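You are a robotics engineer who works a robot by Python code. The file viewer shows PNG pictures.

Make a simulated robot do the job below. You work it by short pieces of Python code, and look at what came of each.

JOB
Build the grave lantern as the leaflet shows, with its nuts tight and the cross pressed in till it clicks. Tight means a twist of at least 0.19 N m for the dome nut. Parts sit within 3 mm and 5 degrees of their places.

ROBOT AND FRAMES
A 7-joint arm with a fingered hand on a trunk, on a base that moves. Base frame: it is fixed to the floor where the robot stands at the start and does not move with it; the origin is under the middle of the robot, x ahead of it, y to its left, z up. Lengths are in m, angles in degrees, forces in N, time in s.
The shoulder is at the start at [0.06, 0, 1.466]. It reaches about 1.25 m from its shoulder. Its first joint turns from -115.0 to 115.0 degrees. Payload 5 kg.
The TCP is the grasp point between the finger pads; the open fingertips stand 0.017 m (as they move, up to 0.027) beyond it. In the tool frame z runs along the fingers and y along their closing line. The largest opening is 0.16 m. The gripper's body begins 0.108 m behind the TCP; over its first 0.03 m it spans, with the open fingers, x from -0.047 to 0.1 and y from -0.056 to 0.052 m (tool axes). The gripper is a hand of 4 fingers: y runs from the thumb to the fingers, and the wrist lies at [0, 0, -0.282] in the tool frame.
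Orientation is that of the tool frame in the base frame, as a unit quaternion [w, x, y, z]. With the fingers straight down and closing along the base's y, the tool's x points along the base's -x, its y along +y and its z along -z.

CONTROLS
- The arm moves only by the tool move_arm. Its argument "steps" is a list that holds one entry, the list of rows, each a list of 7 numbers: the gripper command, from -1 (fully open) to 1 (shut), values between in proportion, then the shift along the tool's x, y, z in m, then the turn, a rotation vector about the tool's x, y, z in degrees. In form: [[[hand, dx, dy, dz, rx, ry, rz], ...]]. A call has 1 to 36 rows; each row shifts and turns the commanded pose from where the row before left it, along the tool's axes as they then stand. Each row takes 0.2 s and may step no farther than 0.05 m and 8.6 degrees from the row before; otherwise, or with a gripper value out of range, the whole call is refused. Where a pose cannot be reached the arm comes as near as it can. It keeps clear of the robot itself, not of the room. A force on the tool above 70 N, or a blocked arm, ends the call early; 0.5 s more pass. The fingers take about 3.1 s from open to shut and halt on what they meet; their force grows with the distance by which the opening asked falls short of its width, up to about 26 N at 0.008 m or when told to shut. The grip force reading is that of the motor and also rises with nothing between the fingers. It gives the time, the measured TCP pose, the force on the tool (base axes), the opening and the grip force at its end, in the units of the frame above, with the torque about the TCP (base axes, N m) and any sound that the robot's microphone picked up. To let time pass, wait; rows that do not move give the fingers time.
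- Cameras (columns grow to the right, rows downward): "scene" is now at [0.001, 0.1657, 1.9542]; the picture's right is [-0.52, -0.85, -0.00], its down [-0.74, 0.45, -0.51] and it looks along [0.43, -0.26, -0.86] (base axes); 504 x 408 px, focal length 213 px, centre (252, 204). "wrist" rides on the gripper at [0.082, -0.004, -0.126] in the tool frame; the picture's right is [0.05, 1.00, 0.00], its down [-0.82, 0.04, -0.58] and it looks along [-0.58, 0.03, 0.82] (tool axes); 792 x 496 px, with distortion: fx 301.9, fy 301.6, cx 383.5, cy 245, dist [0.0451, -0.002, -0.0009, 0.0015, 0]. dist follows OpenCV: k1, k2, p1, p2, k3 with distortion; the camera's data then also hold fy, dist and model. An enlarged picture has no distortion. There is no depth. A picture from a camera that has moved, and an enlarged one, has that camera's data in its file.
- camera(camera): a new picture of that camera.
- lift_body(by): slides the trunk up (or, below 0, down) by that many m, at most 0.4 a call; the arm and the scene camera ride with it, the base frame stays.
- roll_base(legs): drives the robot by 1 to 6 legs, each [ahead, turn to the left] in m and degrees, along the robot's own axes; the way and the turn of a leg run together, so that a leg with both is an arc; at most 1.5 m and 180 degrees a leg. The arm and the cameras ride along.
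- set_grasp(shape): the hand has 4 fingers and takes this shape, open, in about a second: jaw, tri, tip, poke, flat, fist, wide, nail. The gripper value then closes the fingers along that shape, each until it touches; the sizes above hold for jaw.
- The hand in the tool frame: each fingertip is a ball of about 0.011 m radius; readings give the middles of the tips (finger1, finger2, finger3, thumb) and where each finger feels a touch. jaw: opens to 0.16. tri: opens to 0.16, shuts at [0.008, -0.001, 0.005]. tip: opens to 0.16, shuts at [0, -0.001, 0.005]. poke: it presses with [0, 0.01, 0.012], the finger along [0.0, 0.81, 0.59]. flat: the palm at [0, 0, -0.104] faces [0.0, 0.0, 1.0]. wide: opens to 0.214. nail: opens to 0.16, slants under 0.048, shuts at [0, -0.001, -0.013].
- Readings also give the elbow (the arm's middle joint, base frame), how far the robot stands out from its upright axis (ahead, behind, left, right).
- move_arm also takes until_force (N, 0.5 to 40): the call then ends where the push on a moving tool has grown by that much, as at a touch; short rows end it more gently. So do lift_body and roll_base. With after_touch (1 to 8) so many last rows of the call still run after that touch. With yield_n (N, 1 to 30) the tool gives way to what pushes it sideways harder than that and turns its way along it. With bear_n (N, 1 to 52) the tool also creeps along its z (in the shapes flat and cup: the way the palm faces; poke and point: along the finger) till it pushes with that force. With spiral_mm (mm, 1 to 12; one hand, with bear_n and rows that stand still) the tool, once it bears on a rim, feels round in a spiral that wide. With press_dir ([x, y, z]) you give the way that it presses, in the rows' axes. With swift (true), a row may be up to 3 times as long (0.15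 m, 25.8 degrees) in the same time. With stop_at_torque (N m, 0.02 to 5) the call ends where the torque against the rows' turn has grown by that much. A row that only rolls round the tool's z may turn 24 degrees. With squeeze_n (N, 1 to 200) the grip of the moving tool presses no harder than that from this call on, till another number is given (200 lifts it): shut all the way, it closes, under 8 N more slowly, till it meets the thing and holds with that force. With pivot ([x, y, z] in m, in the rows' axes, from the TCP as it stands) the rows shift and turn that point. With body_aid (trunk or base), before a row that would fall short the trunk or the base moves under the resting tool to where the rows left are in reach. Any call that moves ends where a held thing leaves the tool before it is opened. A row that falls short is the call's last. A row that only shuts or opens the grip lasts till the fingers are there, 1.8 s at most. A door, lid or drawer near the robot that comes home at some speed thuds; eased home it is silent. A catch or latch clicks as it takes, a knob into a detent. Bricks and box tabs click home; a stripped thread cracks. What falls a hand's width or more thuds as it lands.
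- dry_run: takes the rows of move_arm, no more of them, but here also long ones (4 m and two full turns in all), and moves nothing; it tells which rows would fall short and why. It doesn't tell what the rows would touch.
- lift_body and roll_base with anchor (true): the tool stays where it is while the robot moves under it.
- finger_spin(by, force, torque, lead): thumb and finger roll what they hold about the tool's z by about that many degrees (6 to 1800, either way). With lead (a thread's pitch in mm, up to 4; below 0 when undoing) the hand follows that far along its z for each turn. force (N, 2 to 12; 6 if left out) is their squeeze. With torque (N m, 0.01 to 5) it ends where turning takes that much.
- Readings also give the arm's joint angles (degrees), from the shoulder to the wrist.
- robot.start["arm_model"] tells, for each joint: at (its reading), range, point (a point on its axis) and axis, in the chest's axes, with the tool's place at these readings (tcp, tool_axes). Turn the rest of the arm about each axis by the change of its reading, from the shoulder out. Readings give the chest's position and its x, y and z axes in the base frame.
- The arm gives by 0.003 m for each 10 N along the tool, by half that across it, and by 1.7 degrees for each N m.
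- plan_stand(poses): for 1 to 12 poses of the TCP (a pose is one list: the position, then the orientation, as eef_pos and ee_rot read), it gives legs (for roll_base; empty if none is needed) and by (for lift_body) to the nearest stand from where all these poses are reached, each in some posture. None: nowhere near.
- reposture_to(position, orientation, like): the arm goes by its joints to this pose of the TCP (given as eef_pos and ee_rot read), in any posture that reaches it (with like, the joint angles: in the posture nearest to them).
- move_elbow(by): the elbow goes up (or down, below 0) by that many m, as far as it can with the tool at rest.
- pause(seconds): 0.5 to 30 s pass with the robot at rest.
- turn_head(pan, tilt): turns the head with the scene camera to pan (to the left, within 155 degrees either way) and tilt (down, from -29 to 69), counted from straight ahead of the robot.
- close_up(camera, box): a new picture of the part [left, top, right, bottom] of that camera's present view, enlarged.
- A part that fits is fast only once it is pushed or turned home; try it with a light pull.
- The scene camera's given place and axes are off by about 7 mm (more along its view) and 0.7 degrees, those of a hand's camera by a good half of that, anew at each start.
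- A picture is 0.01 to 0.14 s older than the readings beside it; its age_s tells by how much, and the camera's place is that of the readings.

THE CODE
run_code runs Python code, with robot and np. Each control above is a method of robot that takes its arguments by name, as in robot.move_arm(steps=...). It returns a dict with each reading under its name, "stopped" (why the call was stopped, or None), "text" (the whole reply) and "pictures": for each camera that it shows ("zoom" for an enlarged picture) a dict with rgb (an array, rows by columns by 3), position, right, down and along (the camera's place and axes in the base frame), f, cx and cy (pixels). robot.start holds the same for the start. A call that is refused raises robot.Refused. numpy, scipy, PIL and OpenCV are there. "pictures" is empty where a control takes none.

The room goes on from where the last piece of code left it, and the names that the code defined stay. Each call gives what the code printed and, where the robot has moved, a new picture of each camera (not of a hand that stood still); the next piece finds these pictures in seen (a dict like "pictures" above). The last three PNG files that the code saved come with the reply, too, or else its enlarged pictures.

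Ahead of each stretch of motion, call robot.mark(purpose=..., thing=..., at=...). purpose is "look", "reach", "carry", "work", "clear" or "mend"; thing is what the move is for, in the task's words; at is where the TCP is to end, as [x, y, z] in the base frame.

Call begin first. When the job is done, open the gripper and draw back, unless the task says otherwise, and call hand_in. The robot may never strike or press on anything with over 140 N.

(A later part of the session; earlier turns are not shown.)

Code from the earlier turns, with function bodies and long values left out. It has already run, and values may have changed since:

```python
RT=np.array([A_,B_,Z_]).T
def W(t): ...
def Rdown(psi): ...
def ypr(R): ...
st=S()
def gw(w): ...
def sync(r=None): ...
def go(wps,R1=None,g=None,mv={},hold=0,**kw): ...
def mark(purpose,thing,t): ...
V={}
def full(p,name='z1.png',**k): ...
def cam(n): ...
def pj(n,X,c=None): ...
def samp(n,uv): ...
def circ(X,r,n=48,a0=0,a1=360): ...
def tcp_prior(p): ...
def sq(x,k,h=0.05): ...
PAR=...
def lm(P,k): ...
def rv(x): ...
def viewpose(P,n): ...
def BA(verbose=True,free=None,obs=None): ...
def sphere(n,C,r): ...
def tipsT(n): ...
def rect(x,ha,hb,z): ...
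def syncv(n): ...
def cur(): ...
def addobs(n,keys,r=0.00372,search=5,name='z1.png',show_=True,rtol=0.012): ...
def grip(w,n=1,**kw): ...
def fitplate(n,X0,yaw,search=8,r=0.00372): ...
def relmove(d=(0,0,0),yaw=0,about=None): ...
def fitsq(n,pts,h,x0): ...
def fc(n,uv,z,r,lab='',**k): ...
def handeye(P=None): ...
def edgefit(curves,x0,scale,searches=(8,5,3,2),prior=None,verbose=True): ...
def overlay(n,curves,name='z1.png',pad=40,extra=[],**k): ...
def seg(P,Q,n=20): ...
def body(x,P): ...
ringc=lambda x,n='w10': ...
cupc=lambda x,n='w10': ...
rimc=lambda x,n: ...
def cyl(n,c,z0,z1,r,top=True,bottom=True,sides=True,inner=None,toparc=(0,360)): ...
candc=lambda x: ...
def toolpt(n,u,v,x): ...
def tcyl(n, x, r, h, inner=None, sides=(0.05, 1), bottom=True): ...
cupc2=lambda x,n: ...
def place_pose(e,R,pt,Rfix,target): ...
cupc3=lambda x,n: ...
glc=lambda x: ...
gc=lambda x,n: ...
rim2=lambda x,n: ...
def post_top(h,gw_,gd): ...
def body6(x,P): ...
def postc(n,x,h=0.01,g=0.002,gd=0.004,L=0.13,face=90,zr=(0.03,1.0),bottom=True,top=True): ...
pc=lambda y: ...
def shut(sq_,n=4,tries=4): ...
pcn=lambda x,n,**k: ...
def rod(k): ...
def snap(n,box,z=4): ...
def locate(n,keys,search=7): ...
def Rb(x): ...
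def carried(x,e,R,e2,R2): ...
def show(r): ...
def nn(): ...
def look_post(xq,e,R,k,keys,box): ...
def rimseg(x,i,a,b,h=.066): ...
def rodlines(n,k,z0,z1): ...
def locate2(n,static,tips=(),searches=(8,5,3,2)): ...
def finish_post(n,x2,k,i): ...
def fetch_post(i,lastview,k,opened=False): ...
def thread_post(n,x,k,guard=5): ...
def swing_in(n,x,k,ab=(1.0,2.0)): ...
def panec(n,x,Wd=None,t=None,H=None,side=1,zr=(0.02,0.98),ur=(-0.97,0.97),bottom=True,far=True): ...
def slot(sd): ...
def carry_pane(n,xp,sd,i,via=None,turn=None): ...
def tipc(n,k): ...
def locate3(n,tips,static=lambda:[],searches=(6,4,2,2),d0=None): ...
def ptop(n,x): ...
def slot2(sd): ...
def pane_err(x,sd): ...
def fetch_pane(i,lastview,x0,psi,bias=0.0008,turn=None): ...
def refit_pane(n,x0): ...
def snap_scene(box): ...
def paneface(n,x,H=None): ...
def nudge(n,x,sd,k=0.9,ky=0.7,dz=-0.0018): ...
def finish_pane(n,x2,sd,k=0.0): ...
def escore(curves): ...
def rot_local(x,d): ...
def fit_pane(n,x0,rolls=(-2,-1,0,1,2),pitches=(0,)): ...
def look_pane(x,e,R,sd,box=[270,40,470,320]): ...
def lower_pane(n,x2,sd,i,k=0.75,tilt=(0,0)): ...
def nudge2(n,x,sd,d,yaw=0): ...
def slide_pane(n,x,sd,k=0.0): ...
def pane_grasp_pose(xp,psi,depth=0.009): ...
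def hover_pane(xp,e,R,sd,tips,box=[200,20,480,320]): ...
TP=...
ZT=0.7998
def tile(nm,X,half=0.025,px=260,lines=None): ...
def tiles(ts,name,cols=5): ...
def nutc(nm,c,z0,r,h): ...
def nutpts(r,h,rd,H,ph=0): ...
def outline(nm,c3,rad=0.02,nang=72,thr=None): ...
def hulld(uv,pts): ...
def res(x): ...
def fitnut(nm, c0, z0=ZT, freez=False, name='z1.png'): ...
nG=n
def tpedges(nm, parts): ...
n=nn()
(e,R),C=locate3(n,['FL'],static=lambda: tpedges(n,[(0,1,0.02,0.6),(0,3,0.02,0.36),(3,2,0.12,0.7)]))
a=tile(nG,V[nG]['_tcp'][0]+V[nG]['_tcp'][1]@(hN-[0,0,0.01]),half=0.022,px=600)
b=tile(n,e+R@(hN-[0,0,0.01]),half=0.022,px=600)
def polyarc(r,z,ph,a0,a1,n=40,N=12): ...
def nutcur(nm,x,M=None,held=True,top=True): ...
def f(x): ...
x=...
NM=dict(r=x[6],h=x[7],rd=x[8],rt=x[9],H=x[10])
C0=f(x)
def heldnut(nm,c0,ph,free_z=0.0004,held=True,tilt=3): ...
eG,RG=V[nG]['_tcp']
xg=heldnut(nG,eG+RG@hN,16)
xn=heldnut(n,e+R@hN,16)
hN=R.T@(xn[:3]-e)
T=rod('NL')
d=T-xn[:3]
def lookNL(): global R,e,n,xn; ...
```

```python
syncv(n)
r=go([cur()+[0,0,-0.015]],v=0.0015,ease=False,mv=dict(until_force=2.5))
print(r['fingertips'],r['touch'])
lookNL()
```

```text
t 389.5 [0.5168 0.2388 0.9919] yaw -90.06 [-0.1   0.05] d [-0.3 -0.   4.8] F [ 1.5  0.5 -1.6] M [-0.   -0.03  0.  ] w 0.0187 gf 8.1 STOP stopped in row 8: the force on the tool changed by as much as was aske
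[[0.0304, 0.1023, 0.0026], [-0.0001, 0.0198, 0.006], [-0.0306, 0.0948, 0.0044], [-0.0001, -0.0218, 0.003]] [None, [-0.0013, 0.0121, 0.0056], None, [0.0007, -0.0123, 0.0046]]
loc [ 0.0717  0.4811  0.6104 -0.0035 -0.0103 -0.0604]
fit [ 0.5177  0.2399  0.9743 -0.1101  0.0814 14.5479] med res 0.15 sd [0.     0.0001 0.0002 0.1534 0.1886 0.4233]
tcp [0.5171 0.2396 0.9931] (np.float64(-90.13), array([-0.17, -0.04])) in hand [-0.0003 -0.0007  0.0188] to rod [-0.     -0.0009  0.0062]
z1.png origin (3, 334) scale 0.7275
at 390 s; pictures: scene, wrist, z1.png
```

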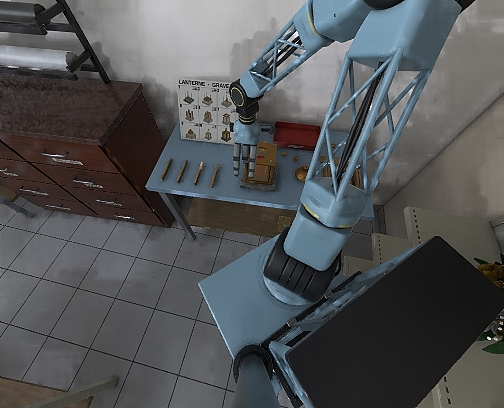

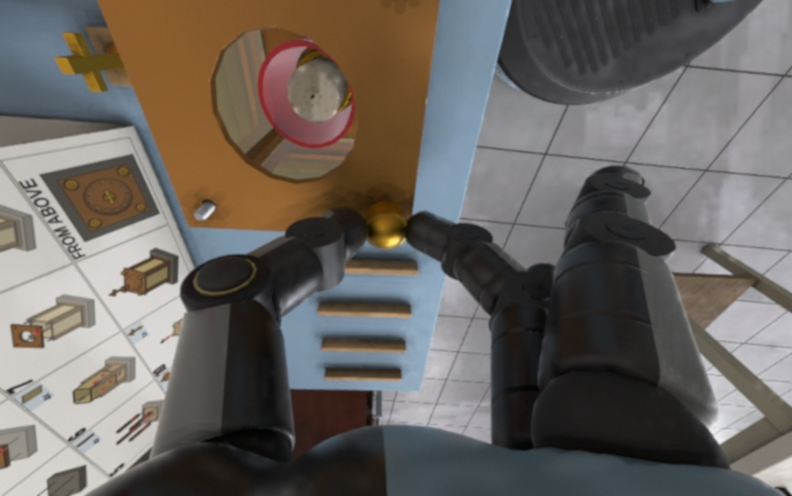

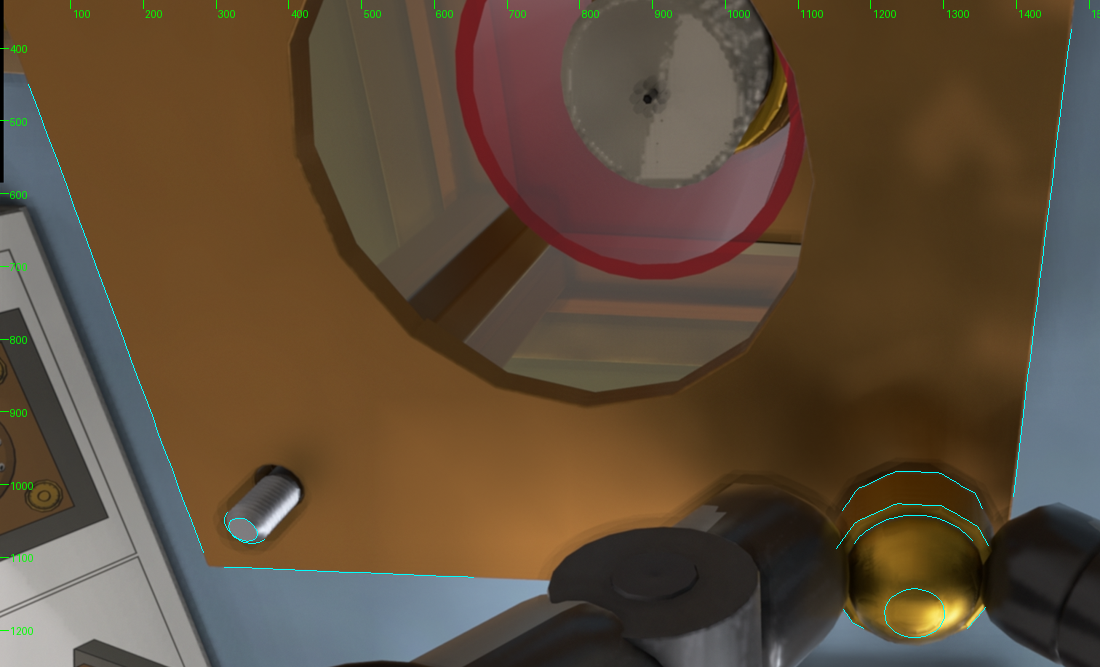

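```python
mark('work','dome nut',np.r_[rod('NL')[:2],TP[2]+0.0187])
rows=[[1,0,0,0,0,0,0]]*2+[[1,0,0,0,0,0,a] for a in (8,16,20,20,16,10)]
r=robot.move_arm(steps=[rows],bear_n=3,stop_at_torque=0.2); st.last=r; sync(r); show(r); print(r['text'][:900])
n=nn(); e,R=snap(n,[200,0,620,280],4); print(e,ypr(RT@R))
full(V[n],'z1.png',lines=[pj(n,circ(rod(k),0.003)) for k in ('NL','NR','FL','FR')]+[pj(n,rect(TP,.066,.066,TP[2]))])
```

```text
t 392.2 [0.5157 0.2388 0.9913] yaw 179.65 [-0.03 -0.25] d [0. 0. 0.] F [ 3.7 -0.4  2.6] M [ 0.06 -0.05  0.03] w 0.0196 gf 8.2 
time_s: 392.2
eef_pos: [0.5475, -0.1524, 0.9913]
ee_rot: [-0.001, 0.348, 0.937, -0.002]
contact_force: [2.6, -2.7, 2.6]
moment: [0.01, -0.08, 0.03]
width: 0.0196
gripper_force: 8.2
shape: tip
fingertips: [[0.0304, 0.1023, 0.0026], [-0.0001, 0.0198, 0.006], [-0.0306, 0.0948, 0.0044], [-0.0001, -0.0218, 0.003]]
touch: [-, [-0.0008, 0.0118, 0.006], -, [0.0013, -0.0122, 0.004]]
joint angles: [42.0, 21.7, 28.6, 124.8, -17.3, 37.3, -50.5]
elbow: [0.2359, -0.1337, 1.6148]
joints allow a turn about the tool's z of: [300.0, -160.0]
trunk travel left (down, up): [-0.52, 0.47]
robot x, y, heading: [0.0047, 0.0014, -0.1]
stands out: [0.649, 0.31, 0.35, 0.35]
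chest position: [-0.0001, 0.0004, 1.1657]
chest axes: [[1.0, -0.0001, 0.0], [0.0001, 1.0, 0.0001], [0.0, -0.0001, 1.0]]
head pan, tilt: [-31.4, 59.4]
[0.5164 0.2384 0.9912] (np.float64(179.65), array([-0.  , -0.21]))
z1.png origin (0, 0) scale 0.6639
at 392 s; pictures: scene, wrist, z1.png
```

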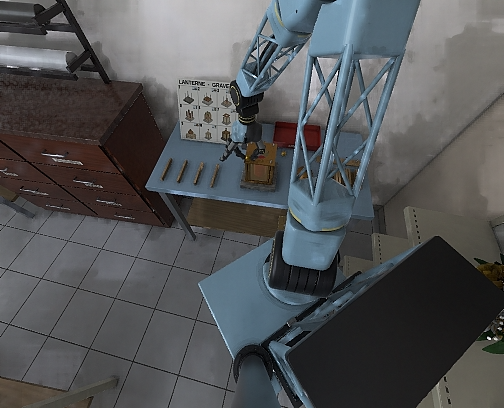

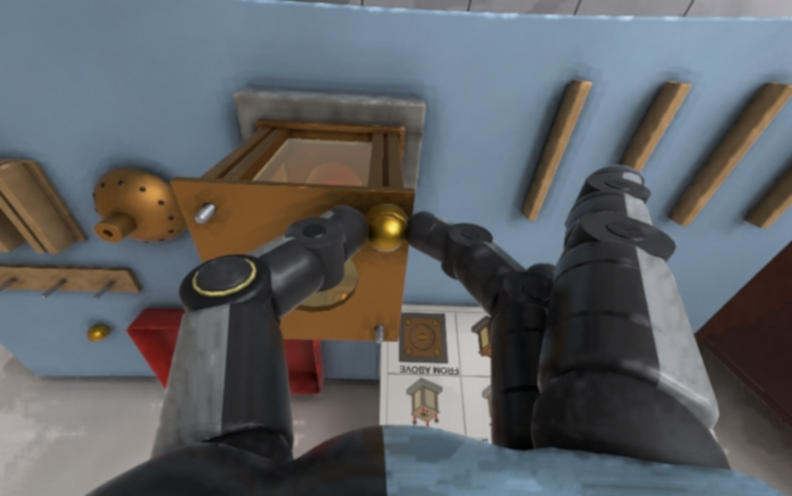

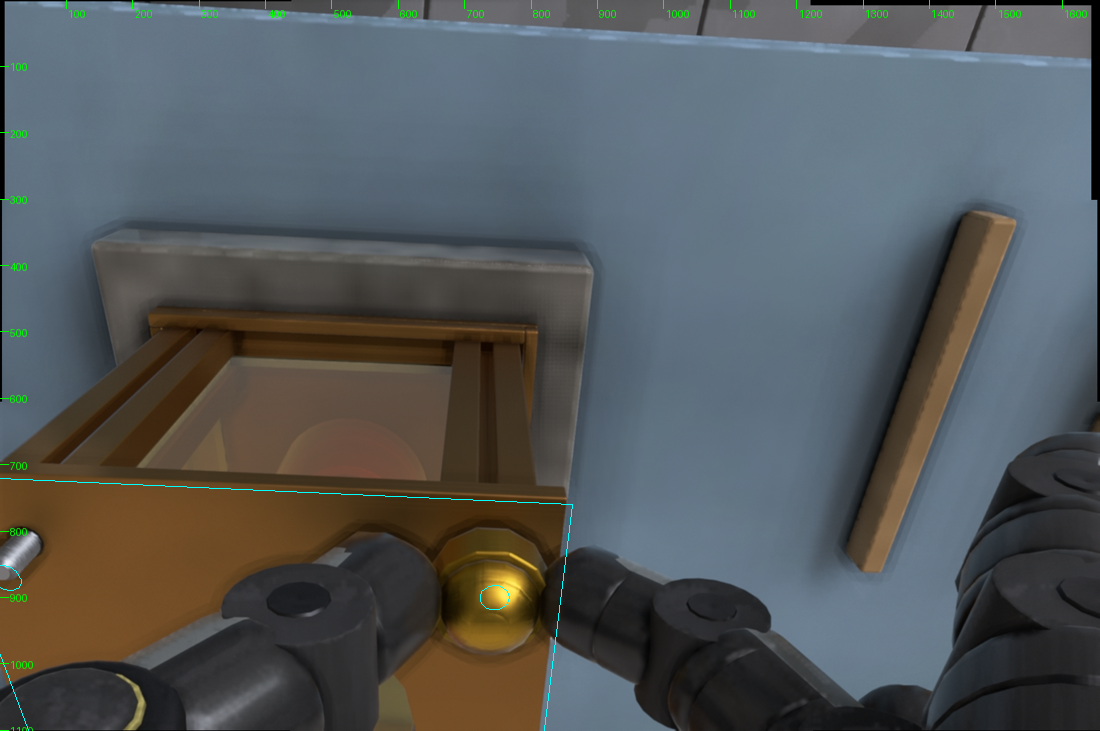

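```python
def look(tips,parts,k,box=[150,120,480,360],held=True,c0=None,fz=0.0008,name='z1.png'):
    global n,e,R,xn
    n=nn(); e,R=snap(n,box,5)
    (e,R),C=locate3(n,tips,static=lambda: tpedges(n,parts))
    xn=heldnut(n,e+R@hN if c0 is None else c0,xn[5],held=held,free_z=fz); print('tcp',e,ypr(RT@R),'in hand',R.T@(xn[:3]-e),'to rod',rod(k)-xn[:3],'over plate',round((xn[2]-TP[2])*1000,2))
    overlay(n,C+nutcur(n,xn),name)
look(['NR','FL'],[(2,3,0.02,0.98),(3,0,0.45,0.98),(0,1,0.02,0.5),(2,1,0.02,0.3)],'NL')
```

```text
loc [ 1.3826  1.0374  0.5951  0.174   0.0993 -0.0801]
fit [ 0.5184  0.2389  0.9747 -0.1364 -0.2404 14.2196] med res 0.22 sd [0.0001 0.     0.0002 0.2131 0.166  0.4422]
tcp [0.5178 0.2394 0.9918] (np.float64(179.57), array([-0.1 , -0.03])) in hand [-0.0007 -0.0004  0.0171] to rod [-0.0007  0.0001  0.0058] over plate 7.15
z1.png origin (75, 267) scale 0.8751
at 392 s; pictures: z1.png
```

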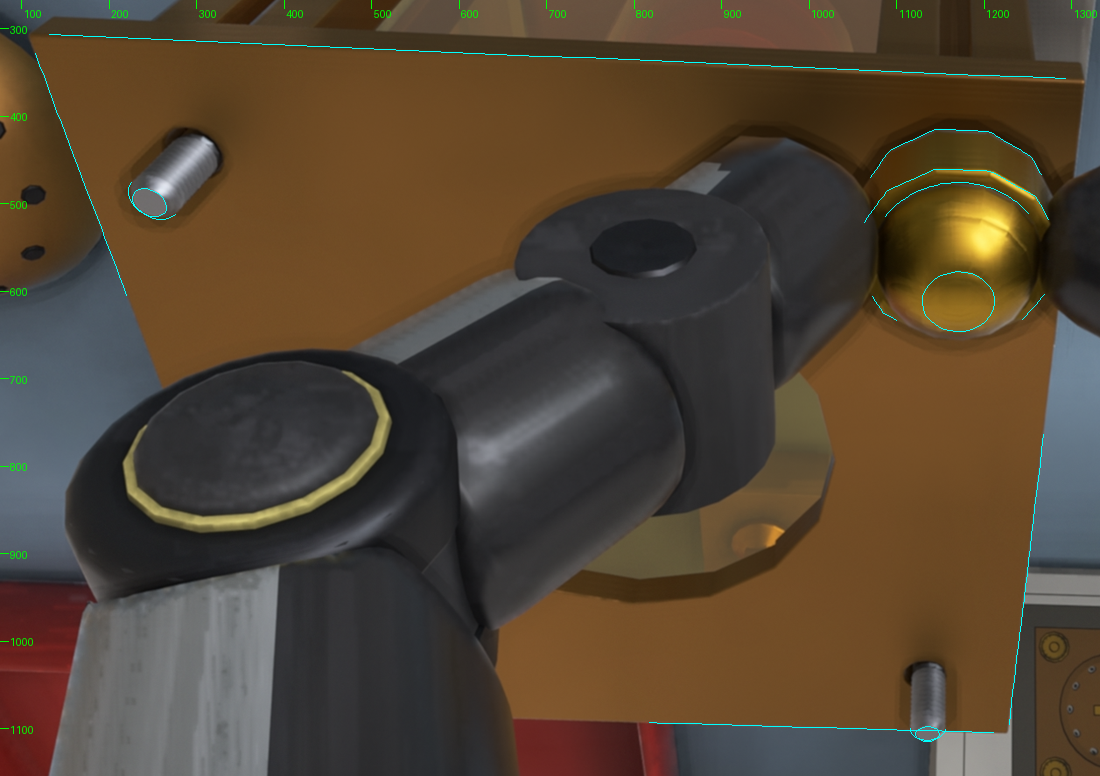

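```python
r=robot.finger_spin(by=360,lead=1,torque=0.25); st.last=r; sync(r); show(r); print(r['text'][:700])
def seated(tips,parts,k,z0,box=[150,120,480,360],name='z1.png'):
    # nut on the rod's axis: only its height and turn are free
    global n,e,R,xn
    n=nn(); e,R=snap(n,box,5)
    (e,R),C=locate3(n,tips,static=lambda: tpedges(n,parts))
    T=rod(k); best=max((escore(nutcur(n,[T[0],T[1],z,0,0,ph])),z,ph) for z in np.arange(TP[2]-0.001,z0+0.002,0.0004) for ph in range(0,30,5))
    xn=edgefit(lambda x: nutcur(n,x),[T[0],T[1],best[1],0,0,best[2]],[.001]*3+[1]*3,searches=(3,2,2),prior=[.00003,.00003,.002,.3,.3,10])
    print('tcp',e,ypr(RT@R),'in hand',R.T@(xn[:3]-e),'over plate',round((xn[2]-TP[2])*1000,2),'phase',round(xn[5]%30,1))
    overlay(n,C+nutcur(n,xn),name)
PNL=[(2,3,0.02,0.98),(3,0,0.45,0.98),(0,1,0.02,0.5),(2,1,0.02,0.3)]
seated(['NR','FL'],PNL,'NL',0.975)
```

```text
t 422.2 [0.5157 0.2384 0.9917] yaw -5.66 [-0.81 -0.86] d [0. 0. 0.] F [-0.4 -0.3  0.2] M [ 0.01 -0.03 -0.01] w 0.029 gf 0.1 
   extra {'fingers rolled': 360.0, 'strokes': 5}
time_s: 422.2
eef_pos: [0.5472, -0.1527, 0.9917]
ee_rot: [0.005, 0.92, -0.391, -0.009]
contact_force: [-0.5, 0.0, 0.2]
mean force: [-0.19, 0.1, -0.13]
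moment: [-0.01, -0.03, -0.01]
width: 0.029
gripper_force: 0.1
shape: tip
fingertips: [[0.0298, 0.1243, -0.0147], [-0.0002, 0.025, 0.0078], [-0.0296, 0.1247, -0.0151], [-0.0001, -0.0271, 0.0039]]
joint angles: [-20.2, 25.9, -44.2, 124.1, 26.6, 41.0, 94.0]
elbow: [0.3038, 0.0569, 1.6002]
trunk travel left (down, up): [-0.52, 0.47]
robot x, y, heading: [0.0047, 0.0014, -0.1]
stands out: [0.636, 0.31, 0.35, 0.35]
chest position: [0.0, 0.0005, 1.1657]
chest axes: [[1.0, 0.0, -0.0001], [0.0, 1.0, -0.0001], [0.0001, 0.0001, 1.0]]
head pan, tilt: [-31
loc [ 1.2802  0.2468 -0.017  -0.0072 -0.0002 -0.0115]
fit [ 0.5176  0.2393  0.9737  0.1327 -0.1092  3.822 ] med res 0.18 sd [0.0001 0.     0.0002 0.1897 0.1497 0.4235]
tcp [0.5173 0.2384 0.9923] (np.float64(-5.7), array([-0.81, -0.93])) in hand [ 0.0004 -0.0012  0.0186] over plate 6.12 phase 3.8
z1.png origin (844, 0) scale 1.3413
at 422 s; pictures: scene, wrist, z1.png
```

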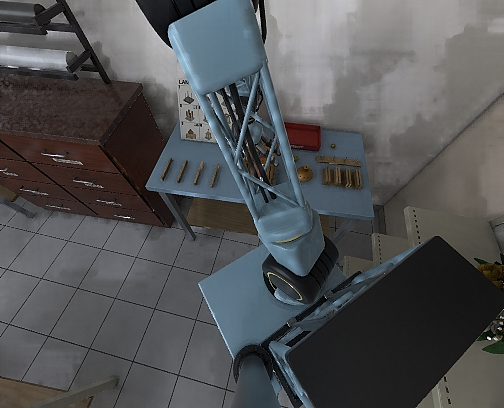

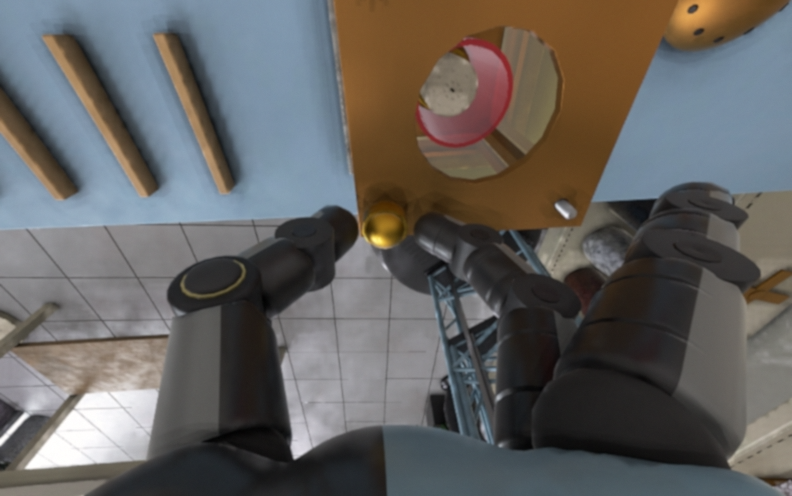

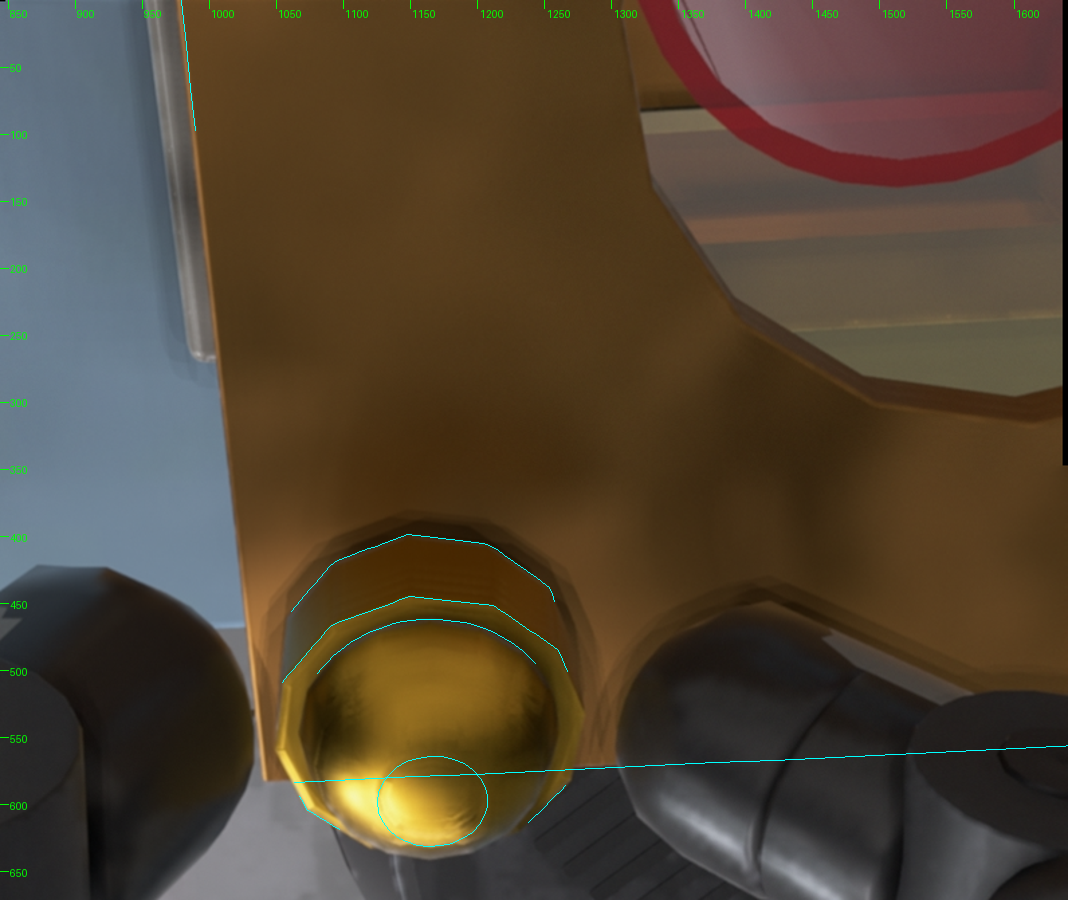

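```python
print(r['text'][650:])
def onrod(nm,k,zmax=0.976,verbose=True):
    T=rod(k); best=max((escore(nutcur(nm,[T[0],T[1],z,0,0,ph])),z,ph) for z in np.arange(TP[2]-0.001,zmax,0.0004) for ph in range(0,30,5))
    x=edgefit(lambda x: nutcur(nm,x),[T[0],T[1],best[1],0,0,best[2]],[.001]*3+[1]*3,searches=(3,2,2),prior=[.00001,.00001,.002,.3,.3,10],verbose=False)
    e,R=V[nm]['_tcp']
    print(nm,'tcp',e,ypr(RT@R),'in hand',R.T@(x[:3]-e),'over plate',round((x[2]-TP[2])*1000,2),'phase',round(x[5]%30,1),'tilt',x[3:5],'off',(x[:2]-T[:2])*1000); return x
n=nn(); e,R=snap(n,[300,0,660,290],5)
PNL0=[(2,3,0.02,0.25),(3,0,0.25,0.7),(2,1,0.02,0.6)]
(e,R),C=locate3(n,['NR'],static=lambda: tpedges(n,PNL0))
xn=onrod(n,'NL'); overlay(n,C+nutcur(n,xn),'z1.png')
print([k for k in V][-8:])
for m in ['w98','w100']: onrod(m,'NL')
```

```text
0001], [0.0001, 0.0001, 1.0]]
head pan, tilt: [-31.4, 59.4]
fingers rolled: 360.0
strokes: 5
loc [ 0.3487 -0.3006  0.1578  0.374  -0.1741 -0.0199]
w102 tcp [0.5164 0.2379 0.9925] (np.float64(-5.71), array([-0.64, -0.55])) in hand [ 0.0014 -0.0014  0.0171] over plate 7.8 phase 9.4 tilt [ 0.4825 -0.5553] off [-0.0013 -0.0035]
z1.png origin (164, 241) scale 0.7101
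['w95', 'w96', 'w97', 'w98', 'w99', 'w100', 'w101', 'w102']
w98 tcp [0.5171 0.2396 0.9931] (np.float64(-90.13), array([-0.17, -0.04])) in hand [ 0.0006 -0.0006  0.017 ] over plate 8.52 phase 14.7 tilt [0.0325 0.3766] off [0.0013 0.0024]
w100 tcp [0.5178 0.2394 0.9918] (np.float64(179.57), array([-0.1 , -0.03])) in hand [ 0.     -0.0004  0.0158] over plate 8.47 phase 14.7 tilt [ 0.2419 -0.3903] off [ 0.0021 -0.0024]
at 422 s; pictures: z1.png
```

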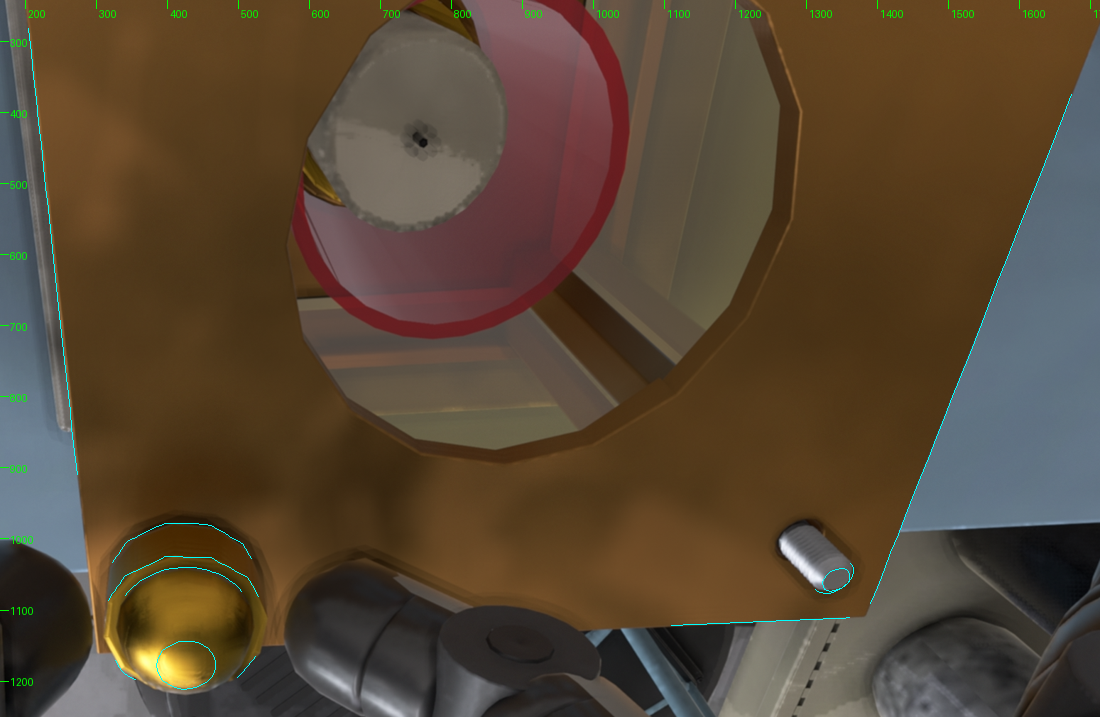

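```python
def rollrows(total,g,dz=0.0,peak=23.5):
    s=np.sign(total); A=abs(total)
    for m in range(2,60):
        k=np.arange(m); wt=np.minimum(1,np.minimum(k+1,m-k)/2.0)
        if A*wt.max()/wt.sum()<=peak: break
    return [[float(g),0,0,float(dz*x/wt.sum()),0,0,float(s*A*x/wt.sum())] for x in wt]
def dorows(rows,quiet=False,**kw):
    r=robot.move_arm(steps=[rows],**kw); st.last=r; st.log.append({k:v for k,v in r.items() if k!='pictures'})
    for row in rows:
        st.p=st.p+st.R@np.array(row[1:4]); st.R=st.R@rv(row[4:7])
    st.g=rows[-1][0]
    if not quiet: show(r)
    if r['stopped']: sync(r)
    return r
syncv(n); st.g=gw(0.029)
T=rod('NL')
mark('work','dome nut',np.r_[T[:2],TP[2]+0.0195])
r=go([[T[0],T[1],1.015]],Rdown(-5.7),gw(0.036),v=0.012,ease=False)
r=robot.set_grasp(shape='jaw'); st.last=r; st.g=-1.0
r=dorows(rollrows(-300,gw(0.034))); print(r['joint angles'],r['fingertips'],r.get("joints allow a turn about the tool's z of"))
n=nn(); e,R=snap(n,[130,0,500,280],5)
(e,R),C=locate3(n,['FL'],static=lambda: tpedges(n,[(0,1,0.02,0.5),(0,3,0.02,0.4),(3,2,0.2,0.7)]))
print(e-T,ypr(RT@R)); overlay(n,C,'z1.png')
```

```text
t 423.0 [0.517  0.2395 1.0146] yaw -5.65 [-0.15 -0.29] d [-0.7  0.5 -0.4] F [ 0.3 -0.8 -0.2] M [0.01 0.02 0.01] w 0.0341 gf 0.1 
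t 427.7 [0.5158 0.2401 1.0159] yaw -65.45 [-0.07 -0.34] d [-1.9  1.1  0.9] F [0.3 1.  0. ] M [-0.   -0.03 -0.01] w 0.0351 gf 0.1 
[34.4, 18.4, 19.7, 123.7, -9.9, 39.6, -172.0] [[0.0305, 0.0267, 0.0065], [0.0005, 0.0269, 0.0061], [-0.0299, 0.0274, 0.0055], [0.0, -0.0298, 0.0037]] [360.0, -50.0]
loc [-0. -0.  0. -0. -0.  0.]
[-0.0006  0.0012  0.0351] (np.float64(-65.53), array([-0.16, -0.32]))
z1.png origin (255, 0) scale 0.7266
at 428 s; pictures: scene, wrist, z1.png
```

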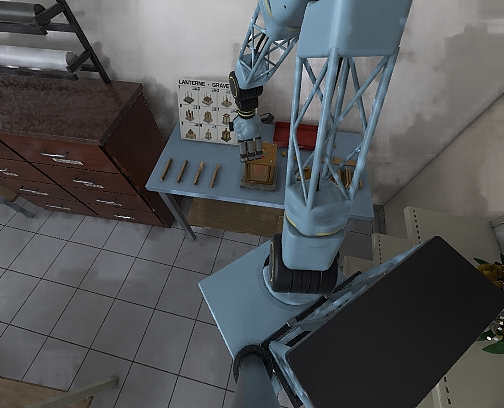

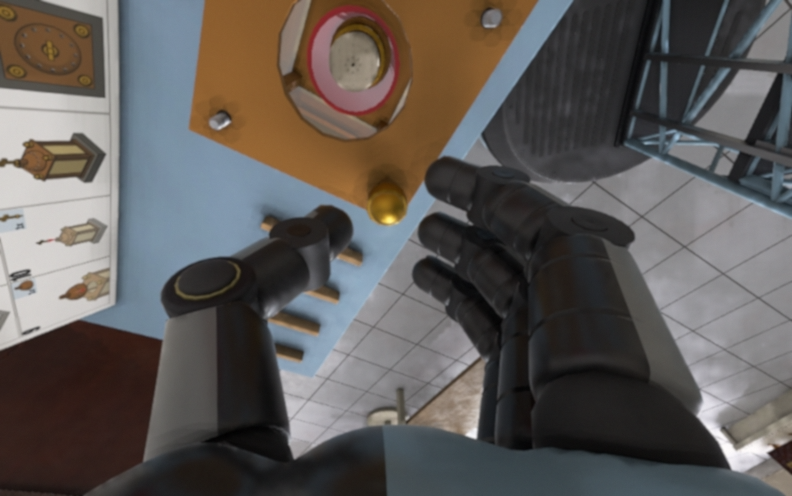

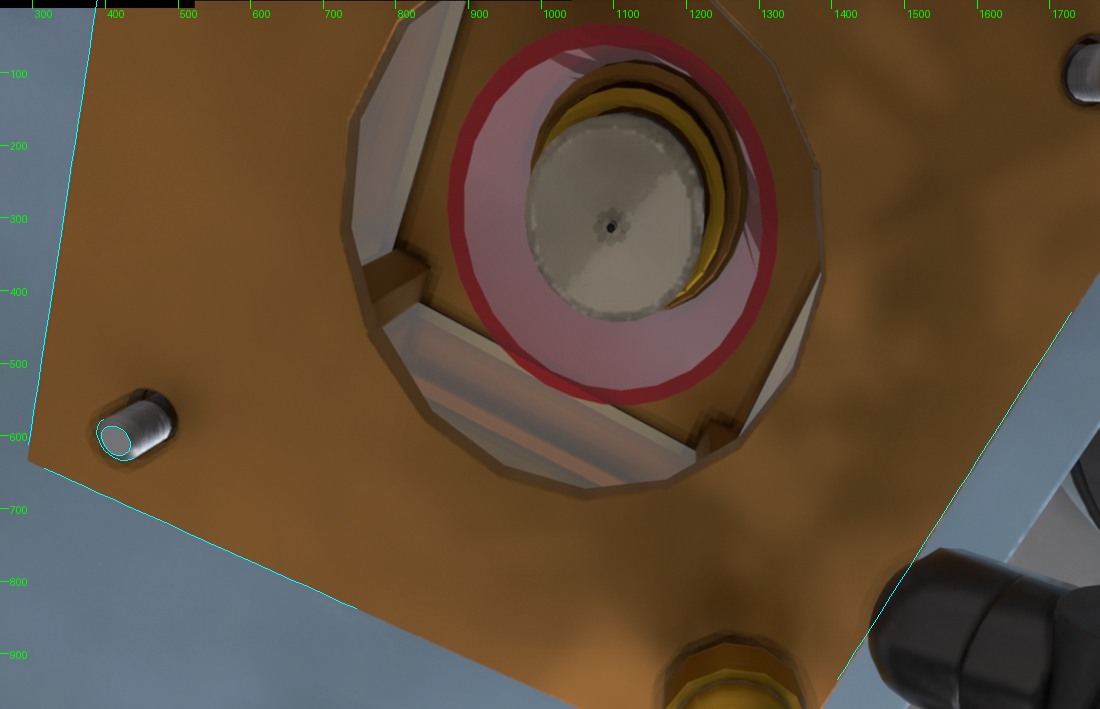

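```python
def locate3(n,tips,static=lambda:[],verbose=True):
    def curves(d):
        PAR['v_'+n]=np.array(d); V[n]['est']=viewpose(PAR,n)
        return static()+sum([tipc(n,k) for k in tips],[])
    def score(d):
        tot=0
        for m,P in curves(d):
            uv=pj(m,P); T=np.gradient(uv,axis=0); T/=np.linalg.norm(T,axis=1)[:,None]+1e-9; N=np.stack([T[:,1],-T[:,0]],1)
            tot+=np.sqrt(np.linalg.norm(samp(m,uv+N)-samp(m,uv-N),axis=1)+2).sum()
        return tot
    best=max((score([a,b,0,0,0,0]),a,b) for a in np.arange(-2.2,2.21,.4) for b in np.arange(-2.2,2.21,.4))
    d0=np.array([best[1],best[2],0,0,0,0])
    d=edgefit(curves,d0,[1]*6,searches=(3,2,2),prior=np.array([.8,.8,.6,.06,.06,.06])*1.5,verbose=False)
    C=curves(d)
    if verbose: print('loc',d)
    return V[n]['_tcp'],C
n=nn(); e,R=snap(n,[170,0,520,250],5)
(e,R),C=locate3(n,['FL','NR'],static=lambda: tpedges(n,[(0,1,0.02,0.5),(0,3,0.02,0.7),(3,2,0.3,0.9)]))
print(e-T); xn=onrod(n,'NL',0.978); overlay(n,C+nutcur(n,xn),'z1.png')
syncv(n)
r=go([[T[0],T[1],TP[2]+0.021]],Rdown(290),v=0.012,nmin=3)
n=nn(); e,R=snap(n,[130,0,520,280],5)
(e,R),C=locate3(n,['FL'],static=lambda: tpedges(n,[(0,1,0.02,0.4),(0,3,0.02,0.4),(3,2,0.3,0.7)]))
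print(e-T); xn=onrod(n,'NL',0.978); overlay(n,C+nutcur(n,xn),'z2.png')
```

```text
loc [ 0.0921  0.2588 -0.4906  0.0878 -0.1638 -0.1271]
[-0.0005  0.0015  0.0346]
w104 tcp [0.5172 0.2405 1.0151] (np.float64(-65.66), array([ 0.  , -0.23])) in hand [0.0014 0.0001 0.0403] over plate 7.24 phase 4.2 tilt [ 0.1295 -0.1935] off [0.     0.0019]
z1.png origin (62, 0) scale 0.6595
t 428.8 [0.5171 0.2393 0.9884] yaw -69.96 [-0.31 -0.27] d [-0.6  0.3 -0.1] F [ 1.3 -0.   2.6] M [ 0.01 -0.09 -0.01] w 0.0339 gf 0.2 
loc [ 0.7199  0.1652  0.2271  0.0452 -0.1103 -0.0043]
[0.0008 0.0003 0.0087]
w105 tcp [0.5185 0.2393 0.9891] (np.float64(-69.95), array([-0.16, -0.24])) in hand [-0.      0.0008  0.0145] over plate 7.08 phase 4.0 tilt [ 0.1812 -0.3675] off [-0.0008  0.0027]
z2.png origin (137, 207) scale 0.6583
at 429 s; pictures: scene, wrist, z1.png, z2.png
```

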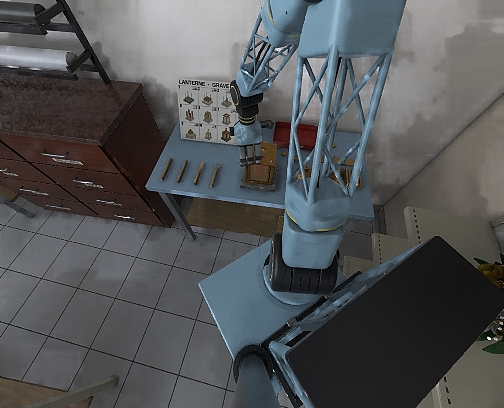

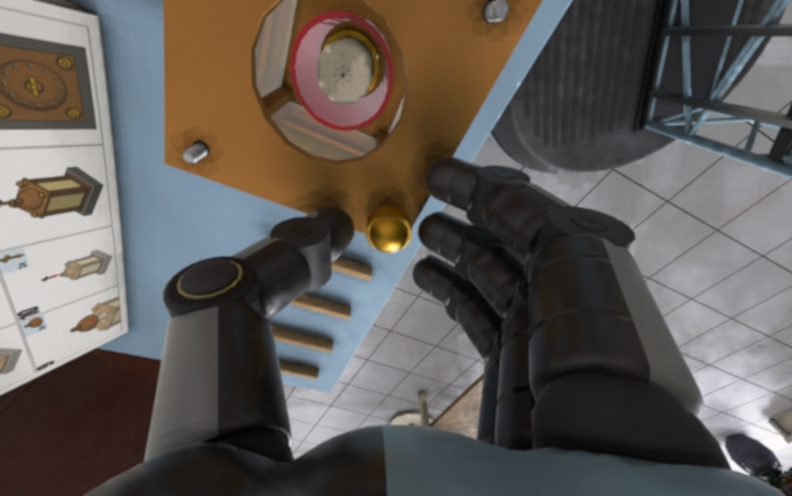

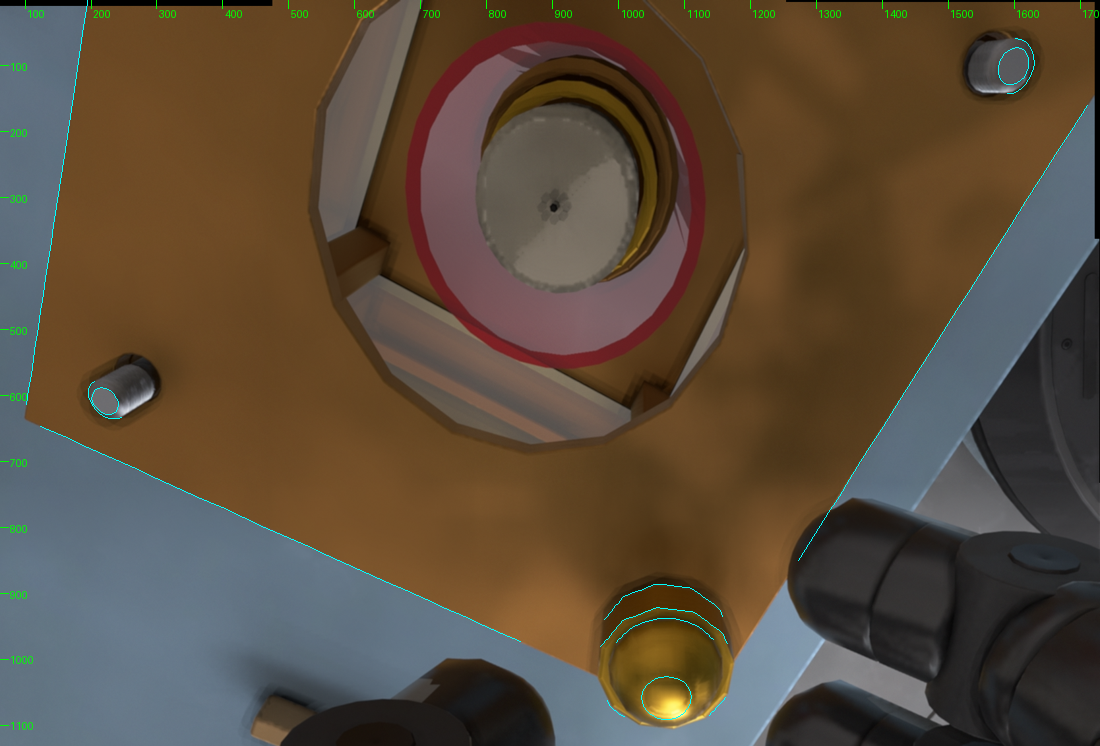

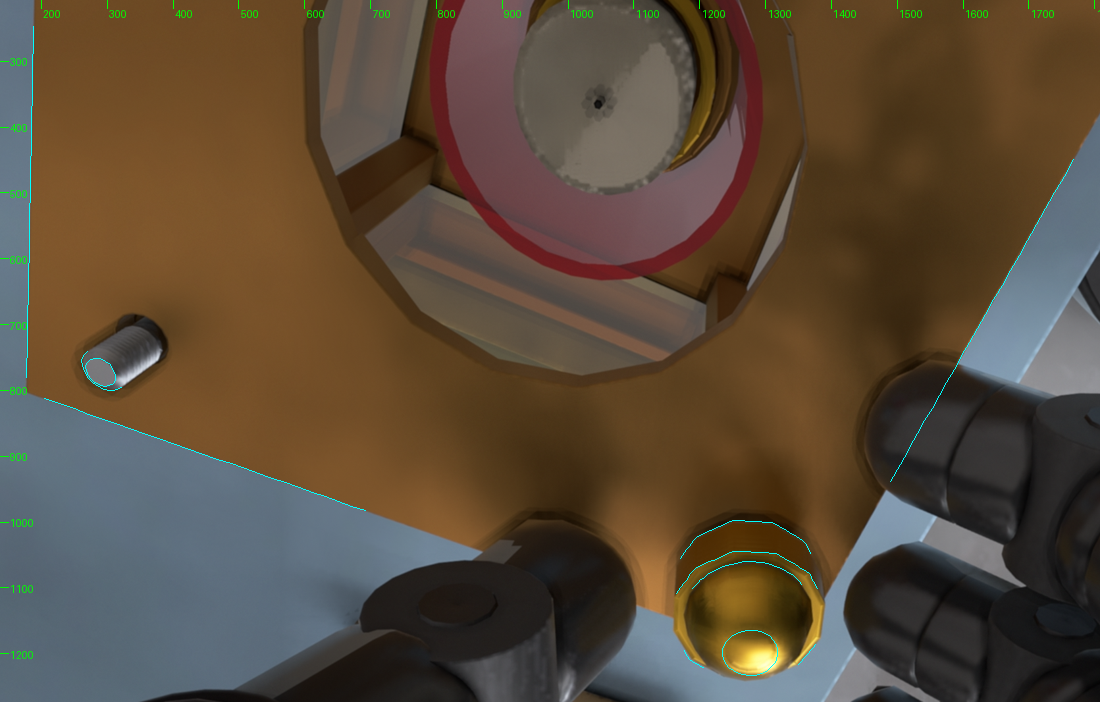

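```python
print(st.last.get('touch'), st.last.get('mean force'))
syncv(n); st.p=W([T[0]+0.0003,T[1],e[2]]); st.R=Rdown(290)
syncv(n)
r=dorows([[gw(0.014),0,0,0,0,0,0]]*2,squeeze_n=8); print(r['fingertips'],r.get('touch'),r.get('mean force'))
```

```text
[None, None, None, [0.0004, -0.0328, 0.0185]] None
t 430.5 [0.517  0.2392 0.9875] yaw -69.8 [-0.31 -0.27] d [-1.5 -0.1 -1.6] F [0.7 0.2 0.7] M [-0.02 -0.01  0.02] w 0.0199 gf 7.9 
[[0.0303, 0.0171, 0.0059], [0.0001, 0.0225, 0.0059], [-0.0305, 0.0163, 0.005], [-0.0012, -0.0214, 0.0024]] [None, [0.0005, 0.0143, 0.006], None, [-0.0003, -0.0131, 0.0061]] [0.6, -0.29, 1.56]
at 431 s; pictures: scene, wrist
```

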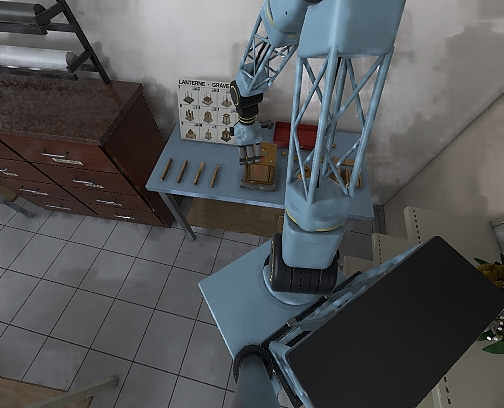

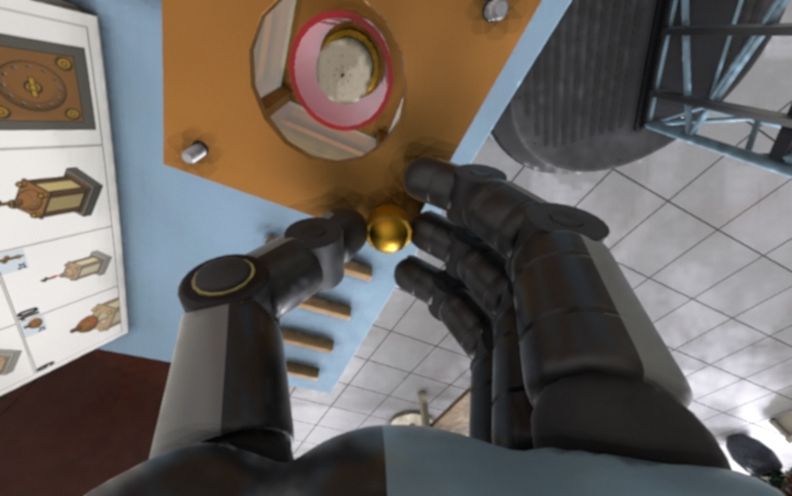

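```python
GC=gw(0.014); GO=gw(0.033)
rows=rollrows(170,GC); rows[0][3]=-0.0005; rows[1][3]=-0.0005
try:
    r=dorows(rows,stop_at_torque=0.15)
except robot.Refused as ex:
    print('refused',ex); rows=[[GC,0,0,-0.001,0,0,8]]+rollrows(162,GC); r=dorows(rows,stop_at_torque=0.15)
print(r['joint angles'],r['touch'])
if not r['stopped']:
    r=dorows(rollrows(170,GC),stop_at_torque=0.15); print(r['joint angles'],r['touch'],r['fingertips'])
```

```text
t 432.9 [0.515  0.2376 0.9908] yaw 119.37 [-0.15 -0.21] d [-3.4 -1.7  0.7] F [-2.3 -2.6 -0.5] M [-0.01  0.    0.02] w 0.0172 gf 8.3 
[3.8, 20.4, -15.8, 124.7, 9.1, 36.3, -15.0] [None, [-0.0005, 0.0112, 0.0057], None, [0.0008, -0.0108, 0.004]]
t 435.3 [0.5178 0.2395 0.9892] yaw -50.25 [-0.26 -0.32] d [-0.7  0.2 -0.9] F [-0.8  2.3 -1.1] M [0.02 0.03 0.  ] w 0.0164 gf 6.8 
[-29.3, 31.4, -56.7, 124.4, 38.3, 44.2, 127.9] [None, [-0.0015, 0.0121, 0.0071], None, [0.0013, -0.0104, 0.0034]] [[0.0305, 0.015, 0.0048], [-0.0005, 0.0212, 0.0077], [-0.0303, 0.0152, 0.0048], [-0.0002, -0.0202, 0.0039]]
at 435 s; pictures: scene, wrist
```

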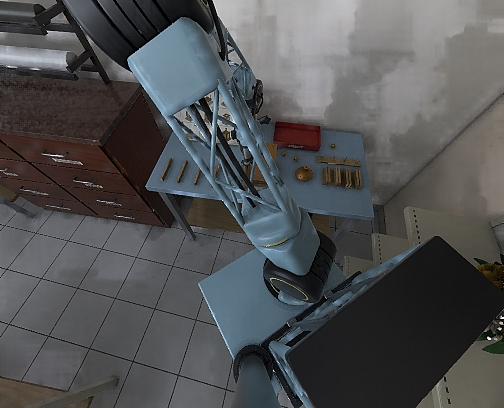

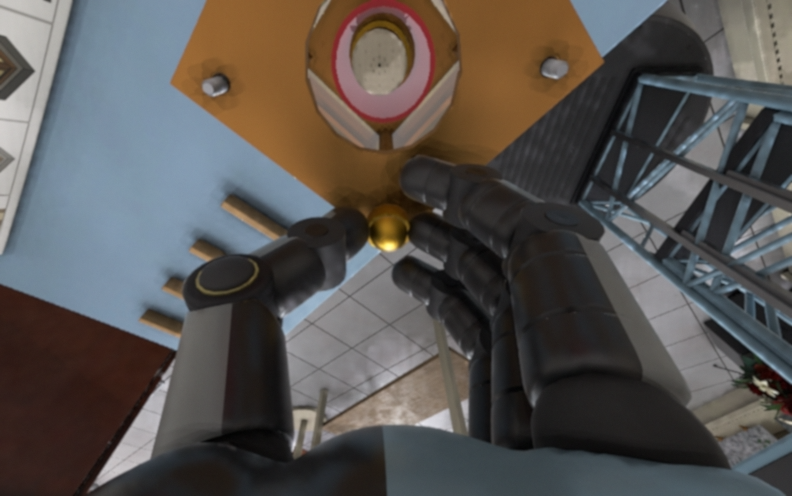

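```python
def autoparts(nm,blk=None):
    # plate edges and rod tips that the fingers leave in view
    e,R=V[nm]['_tcp']; C=rect(TP,0.066,0.066,TP[2]); out=[]
    H,Wd=V[nm]['rgb'].shape[:2]
    def free(P):
        uv=pj(nm,P); q=(np.atleast_2d(P)-e)@R
        ok=(uv[:,0]>15)&(uv[:,0]<Wd-15)&(uv[:,1]>15)&(uv[:,1]<H-15)
        im=np.asarray(V[nm]['rgb'],np.float32)
        x=(uv[:,0]-V[nm]['cx'])/V[nm]['f']*301.9+383.5; y=(uv[:,1]-V[nm]['cy'])/V[nm]['f']*301.9+245
        hid=((x<415)&(y>np.interp(x,[150,175,280,330,370,415],[330,245,205,195,192,192]))&(x>140))|((x>=392)&(y>np.interp(x,[392,410,450,520,620,700],[150,145,148,158,195,330]))&(x<730))
        return ok&~hid
    for i in range(4):
        P=seg(C[i],C[i+1],60)[2:-2]; m=free(P)
        for k in RODS_ON:
            dv=np.linalg.norm(pj(nm,P)-pj(nm,np.r_[rod(k)[:2],TP[2]+0.012]),axis=1); o,Rc=cam(nm); s=V[nm]['f']/((rod(k)-o)@Rc)[2]
            m&=dv>0.019*s
        idx=np.where(m)[0]
        for grp in np.split(idx,np.where(np.diff(idx)>1)[0]+1):
            if len(grp)>=6: out.append((nm,P[grp]))
    tips=[k for k in ('NL','NR','FL','FR') if k not in RODS_ON and free(rod(k))[0]]
    return out,tips
RODS_ON=['NL']
def lookrod(k,box=[140,0,640,290],z=4,name='z1.png',zmax=0.978):
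    global n,e,R,xn
    n=nn(); e,R=snap(n,box,z); S,tips=autoparts(n)
    (e,R),C=locate3(n,tips,static=lambda:S)
    print('tcp-rod mm',np.round((e[:2]-rod(k)[:2])*1000,1),'tcp over plate',round((e[2]-TP[2])*1000,1),tips)
    xn=onrod(n,k,zmax)
    if name: overlay(n,C+nutcur(n,xn),name)
lookrod('NL',z=5)
tile(n,xn[:3]+[0,0,0.01],half=0.035,px=700).save('z2.png')
```

```text
loc [ 0.3773  0.1732  0.2517  0.0384  0.098  -0.0532]
tcp-rod mm [0.6 0.4] tcp over plate 22.2 ['NR', 'FL']
w106 tcp [0.5183 0.2394 0.9897] (np.float64(-50.34), array([-0.32, -0.23])) in hand [-0.0002  0.0005  0.0159] over plate 6.29 phase 20.3 tilt [0.4904 0.0557] off [-0.0021  0.1815]
z1.png origin (134, 0) scale 0.5123
at 435 s; pictures: z1.png, z2.png
```

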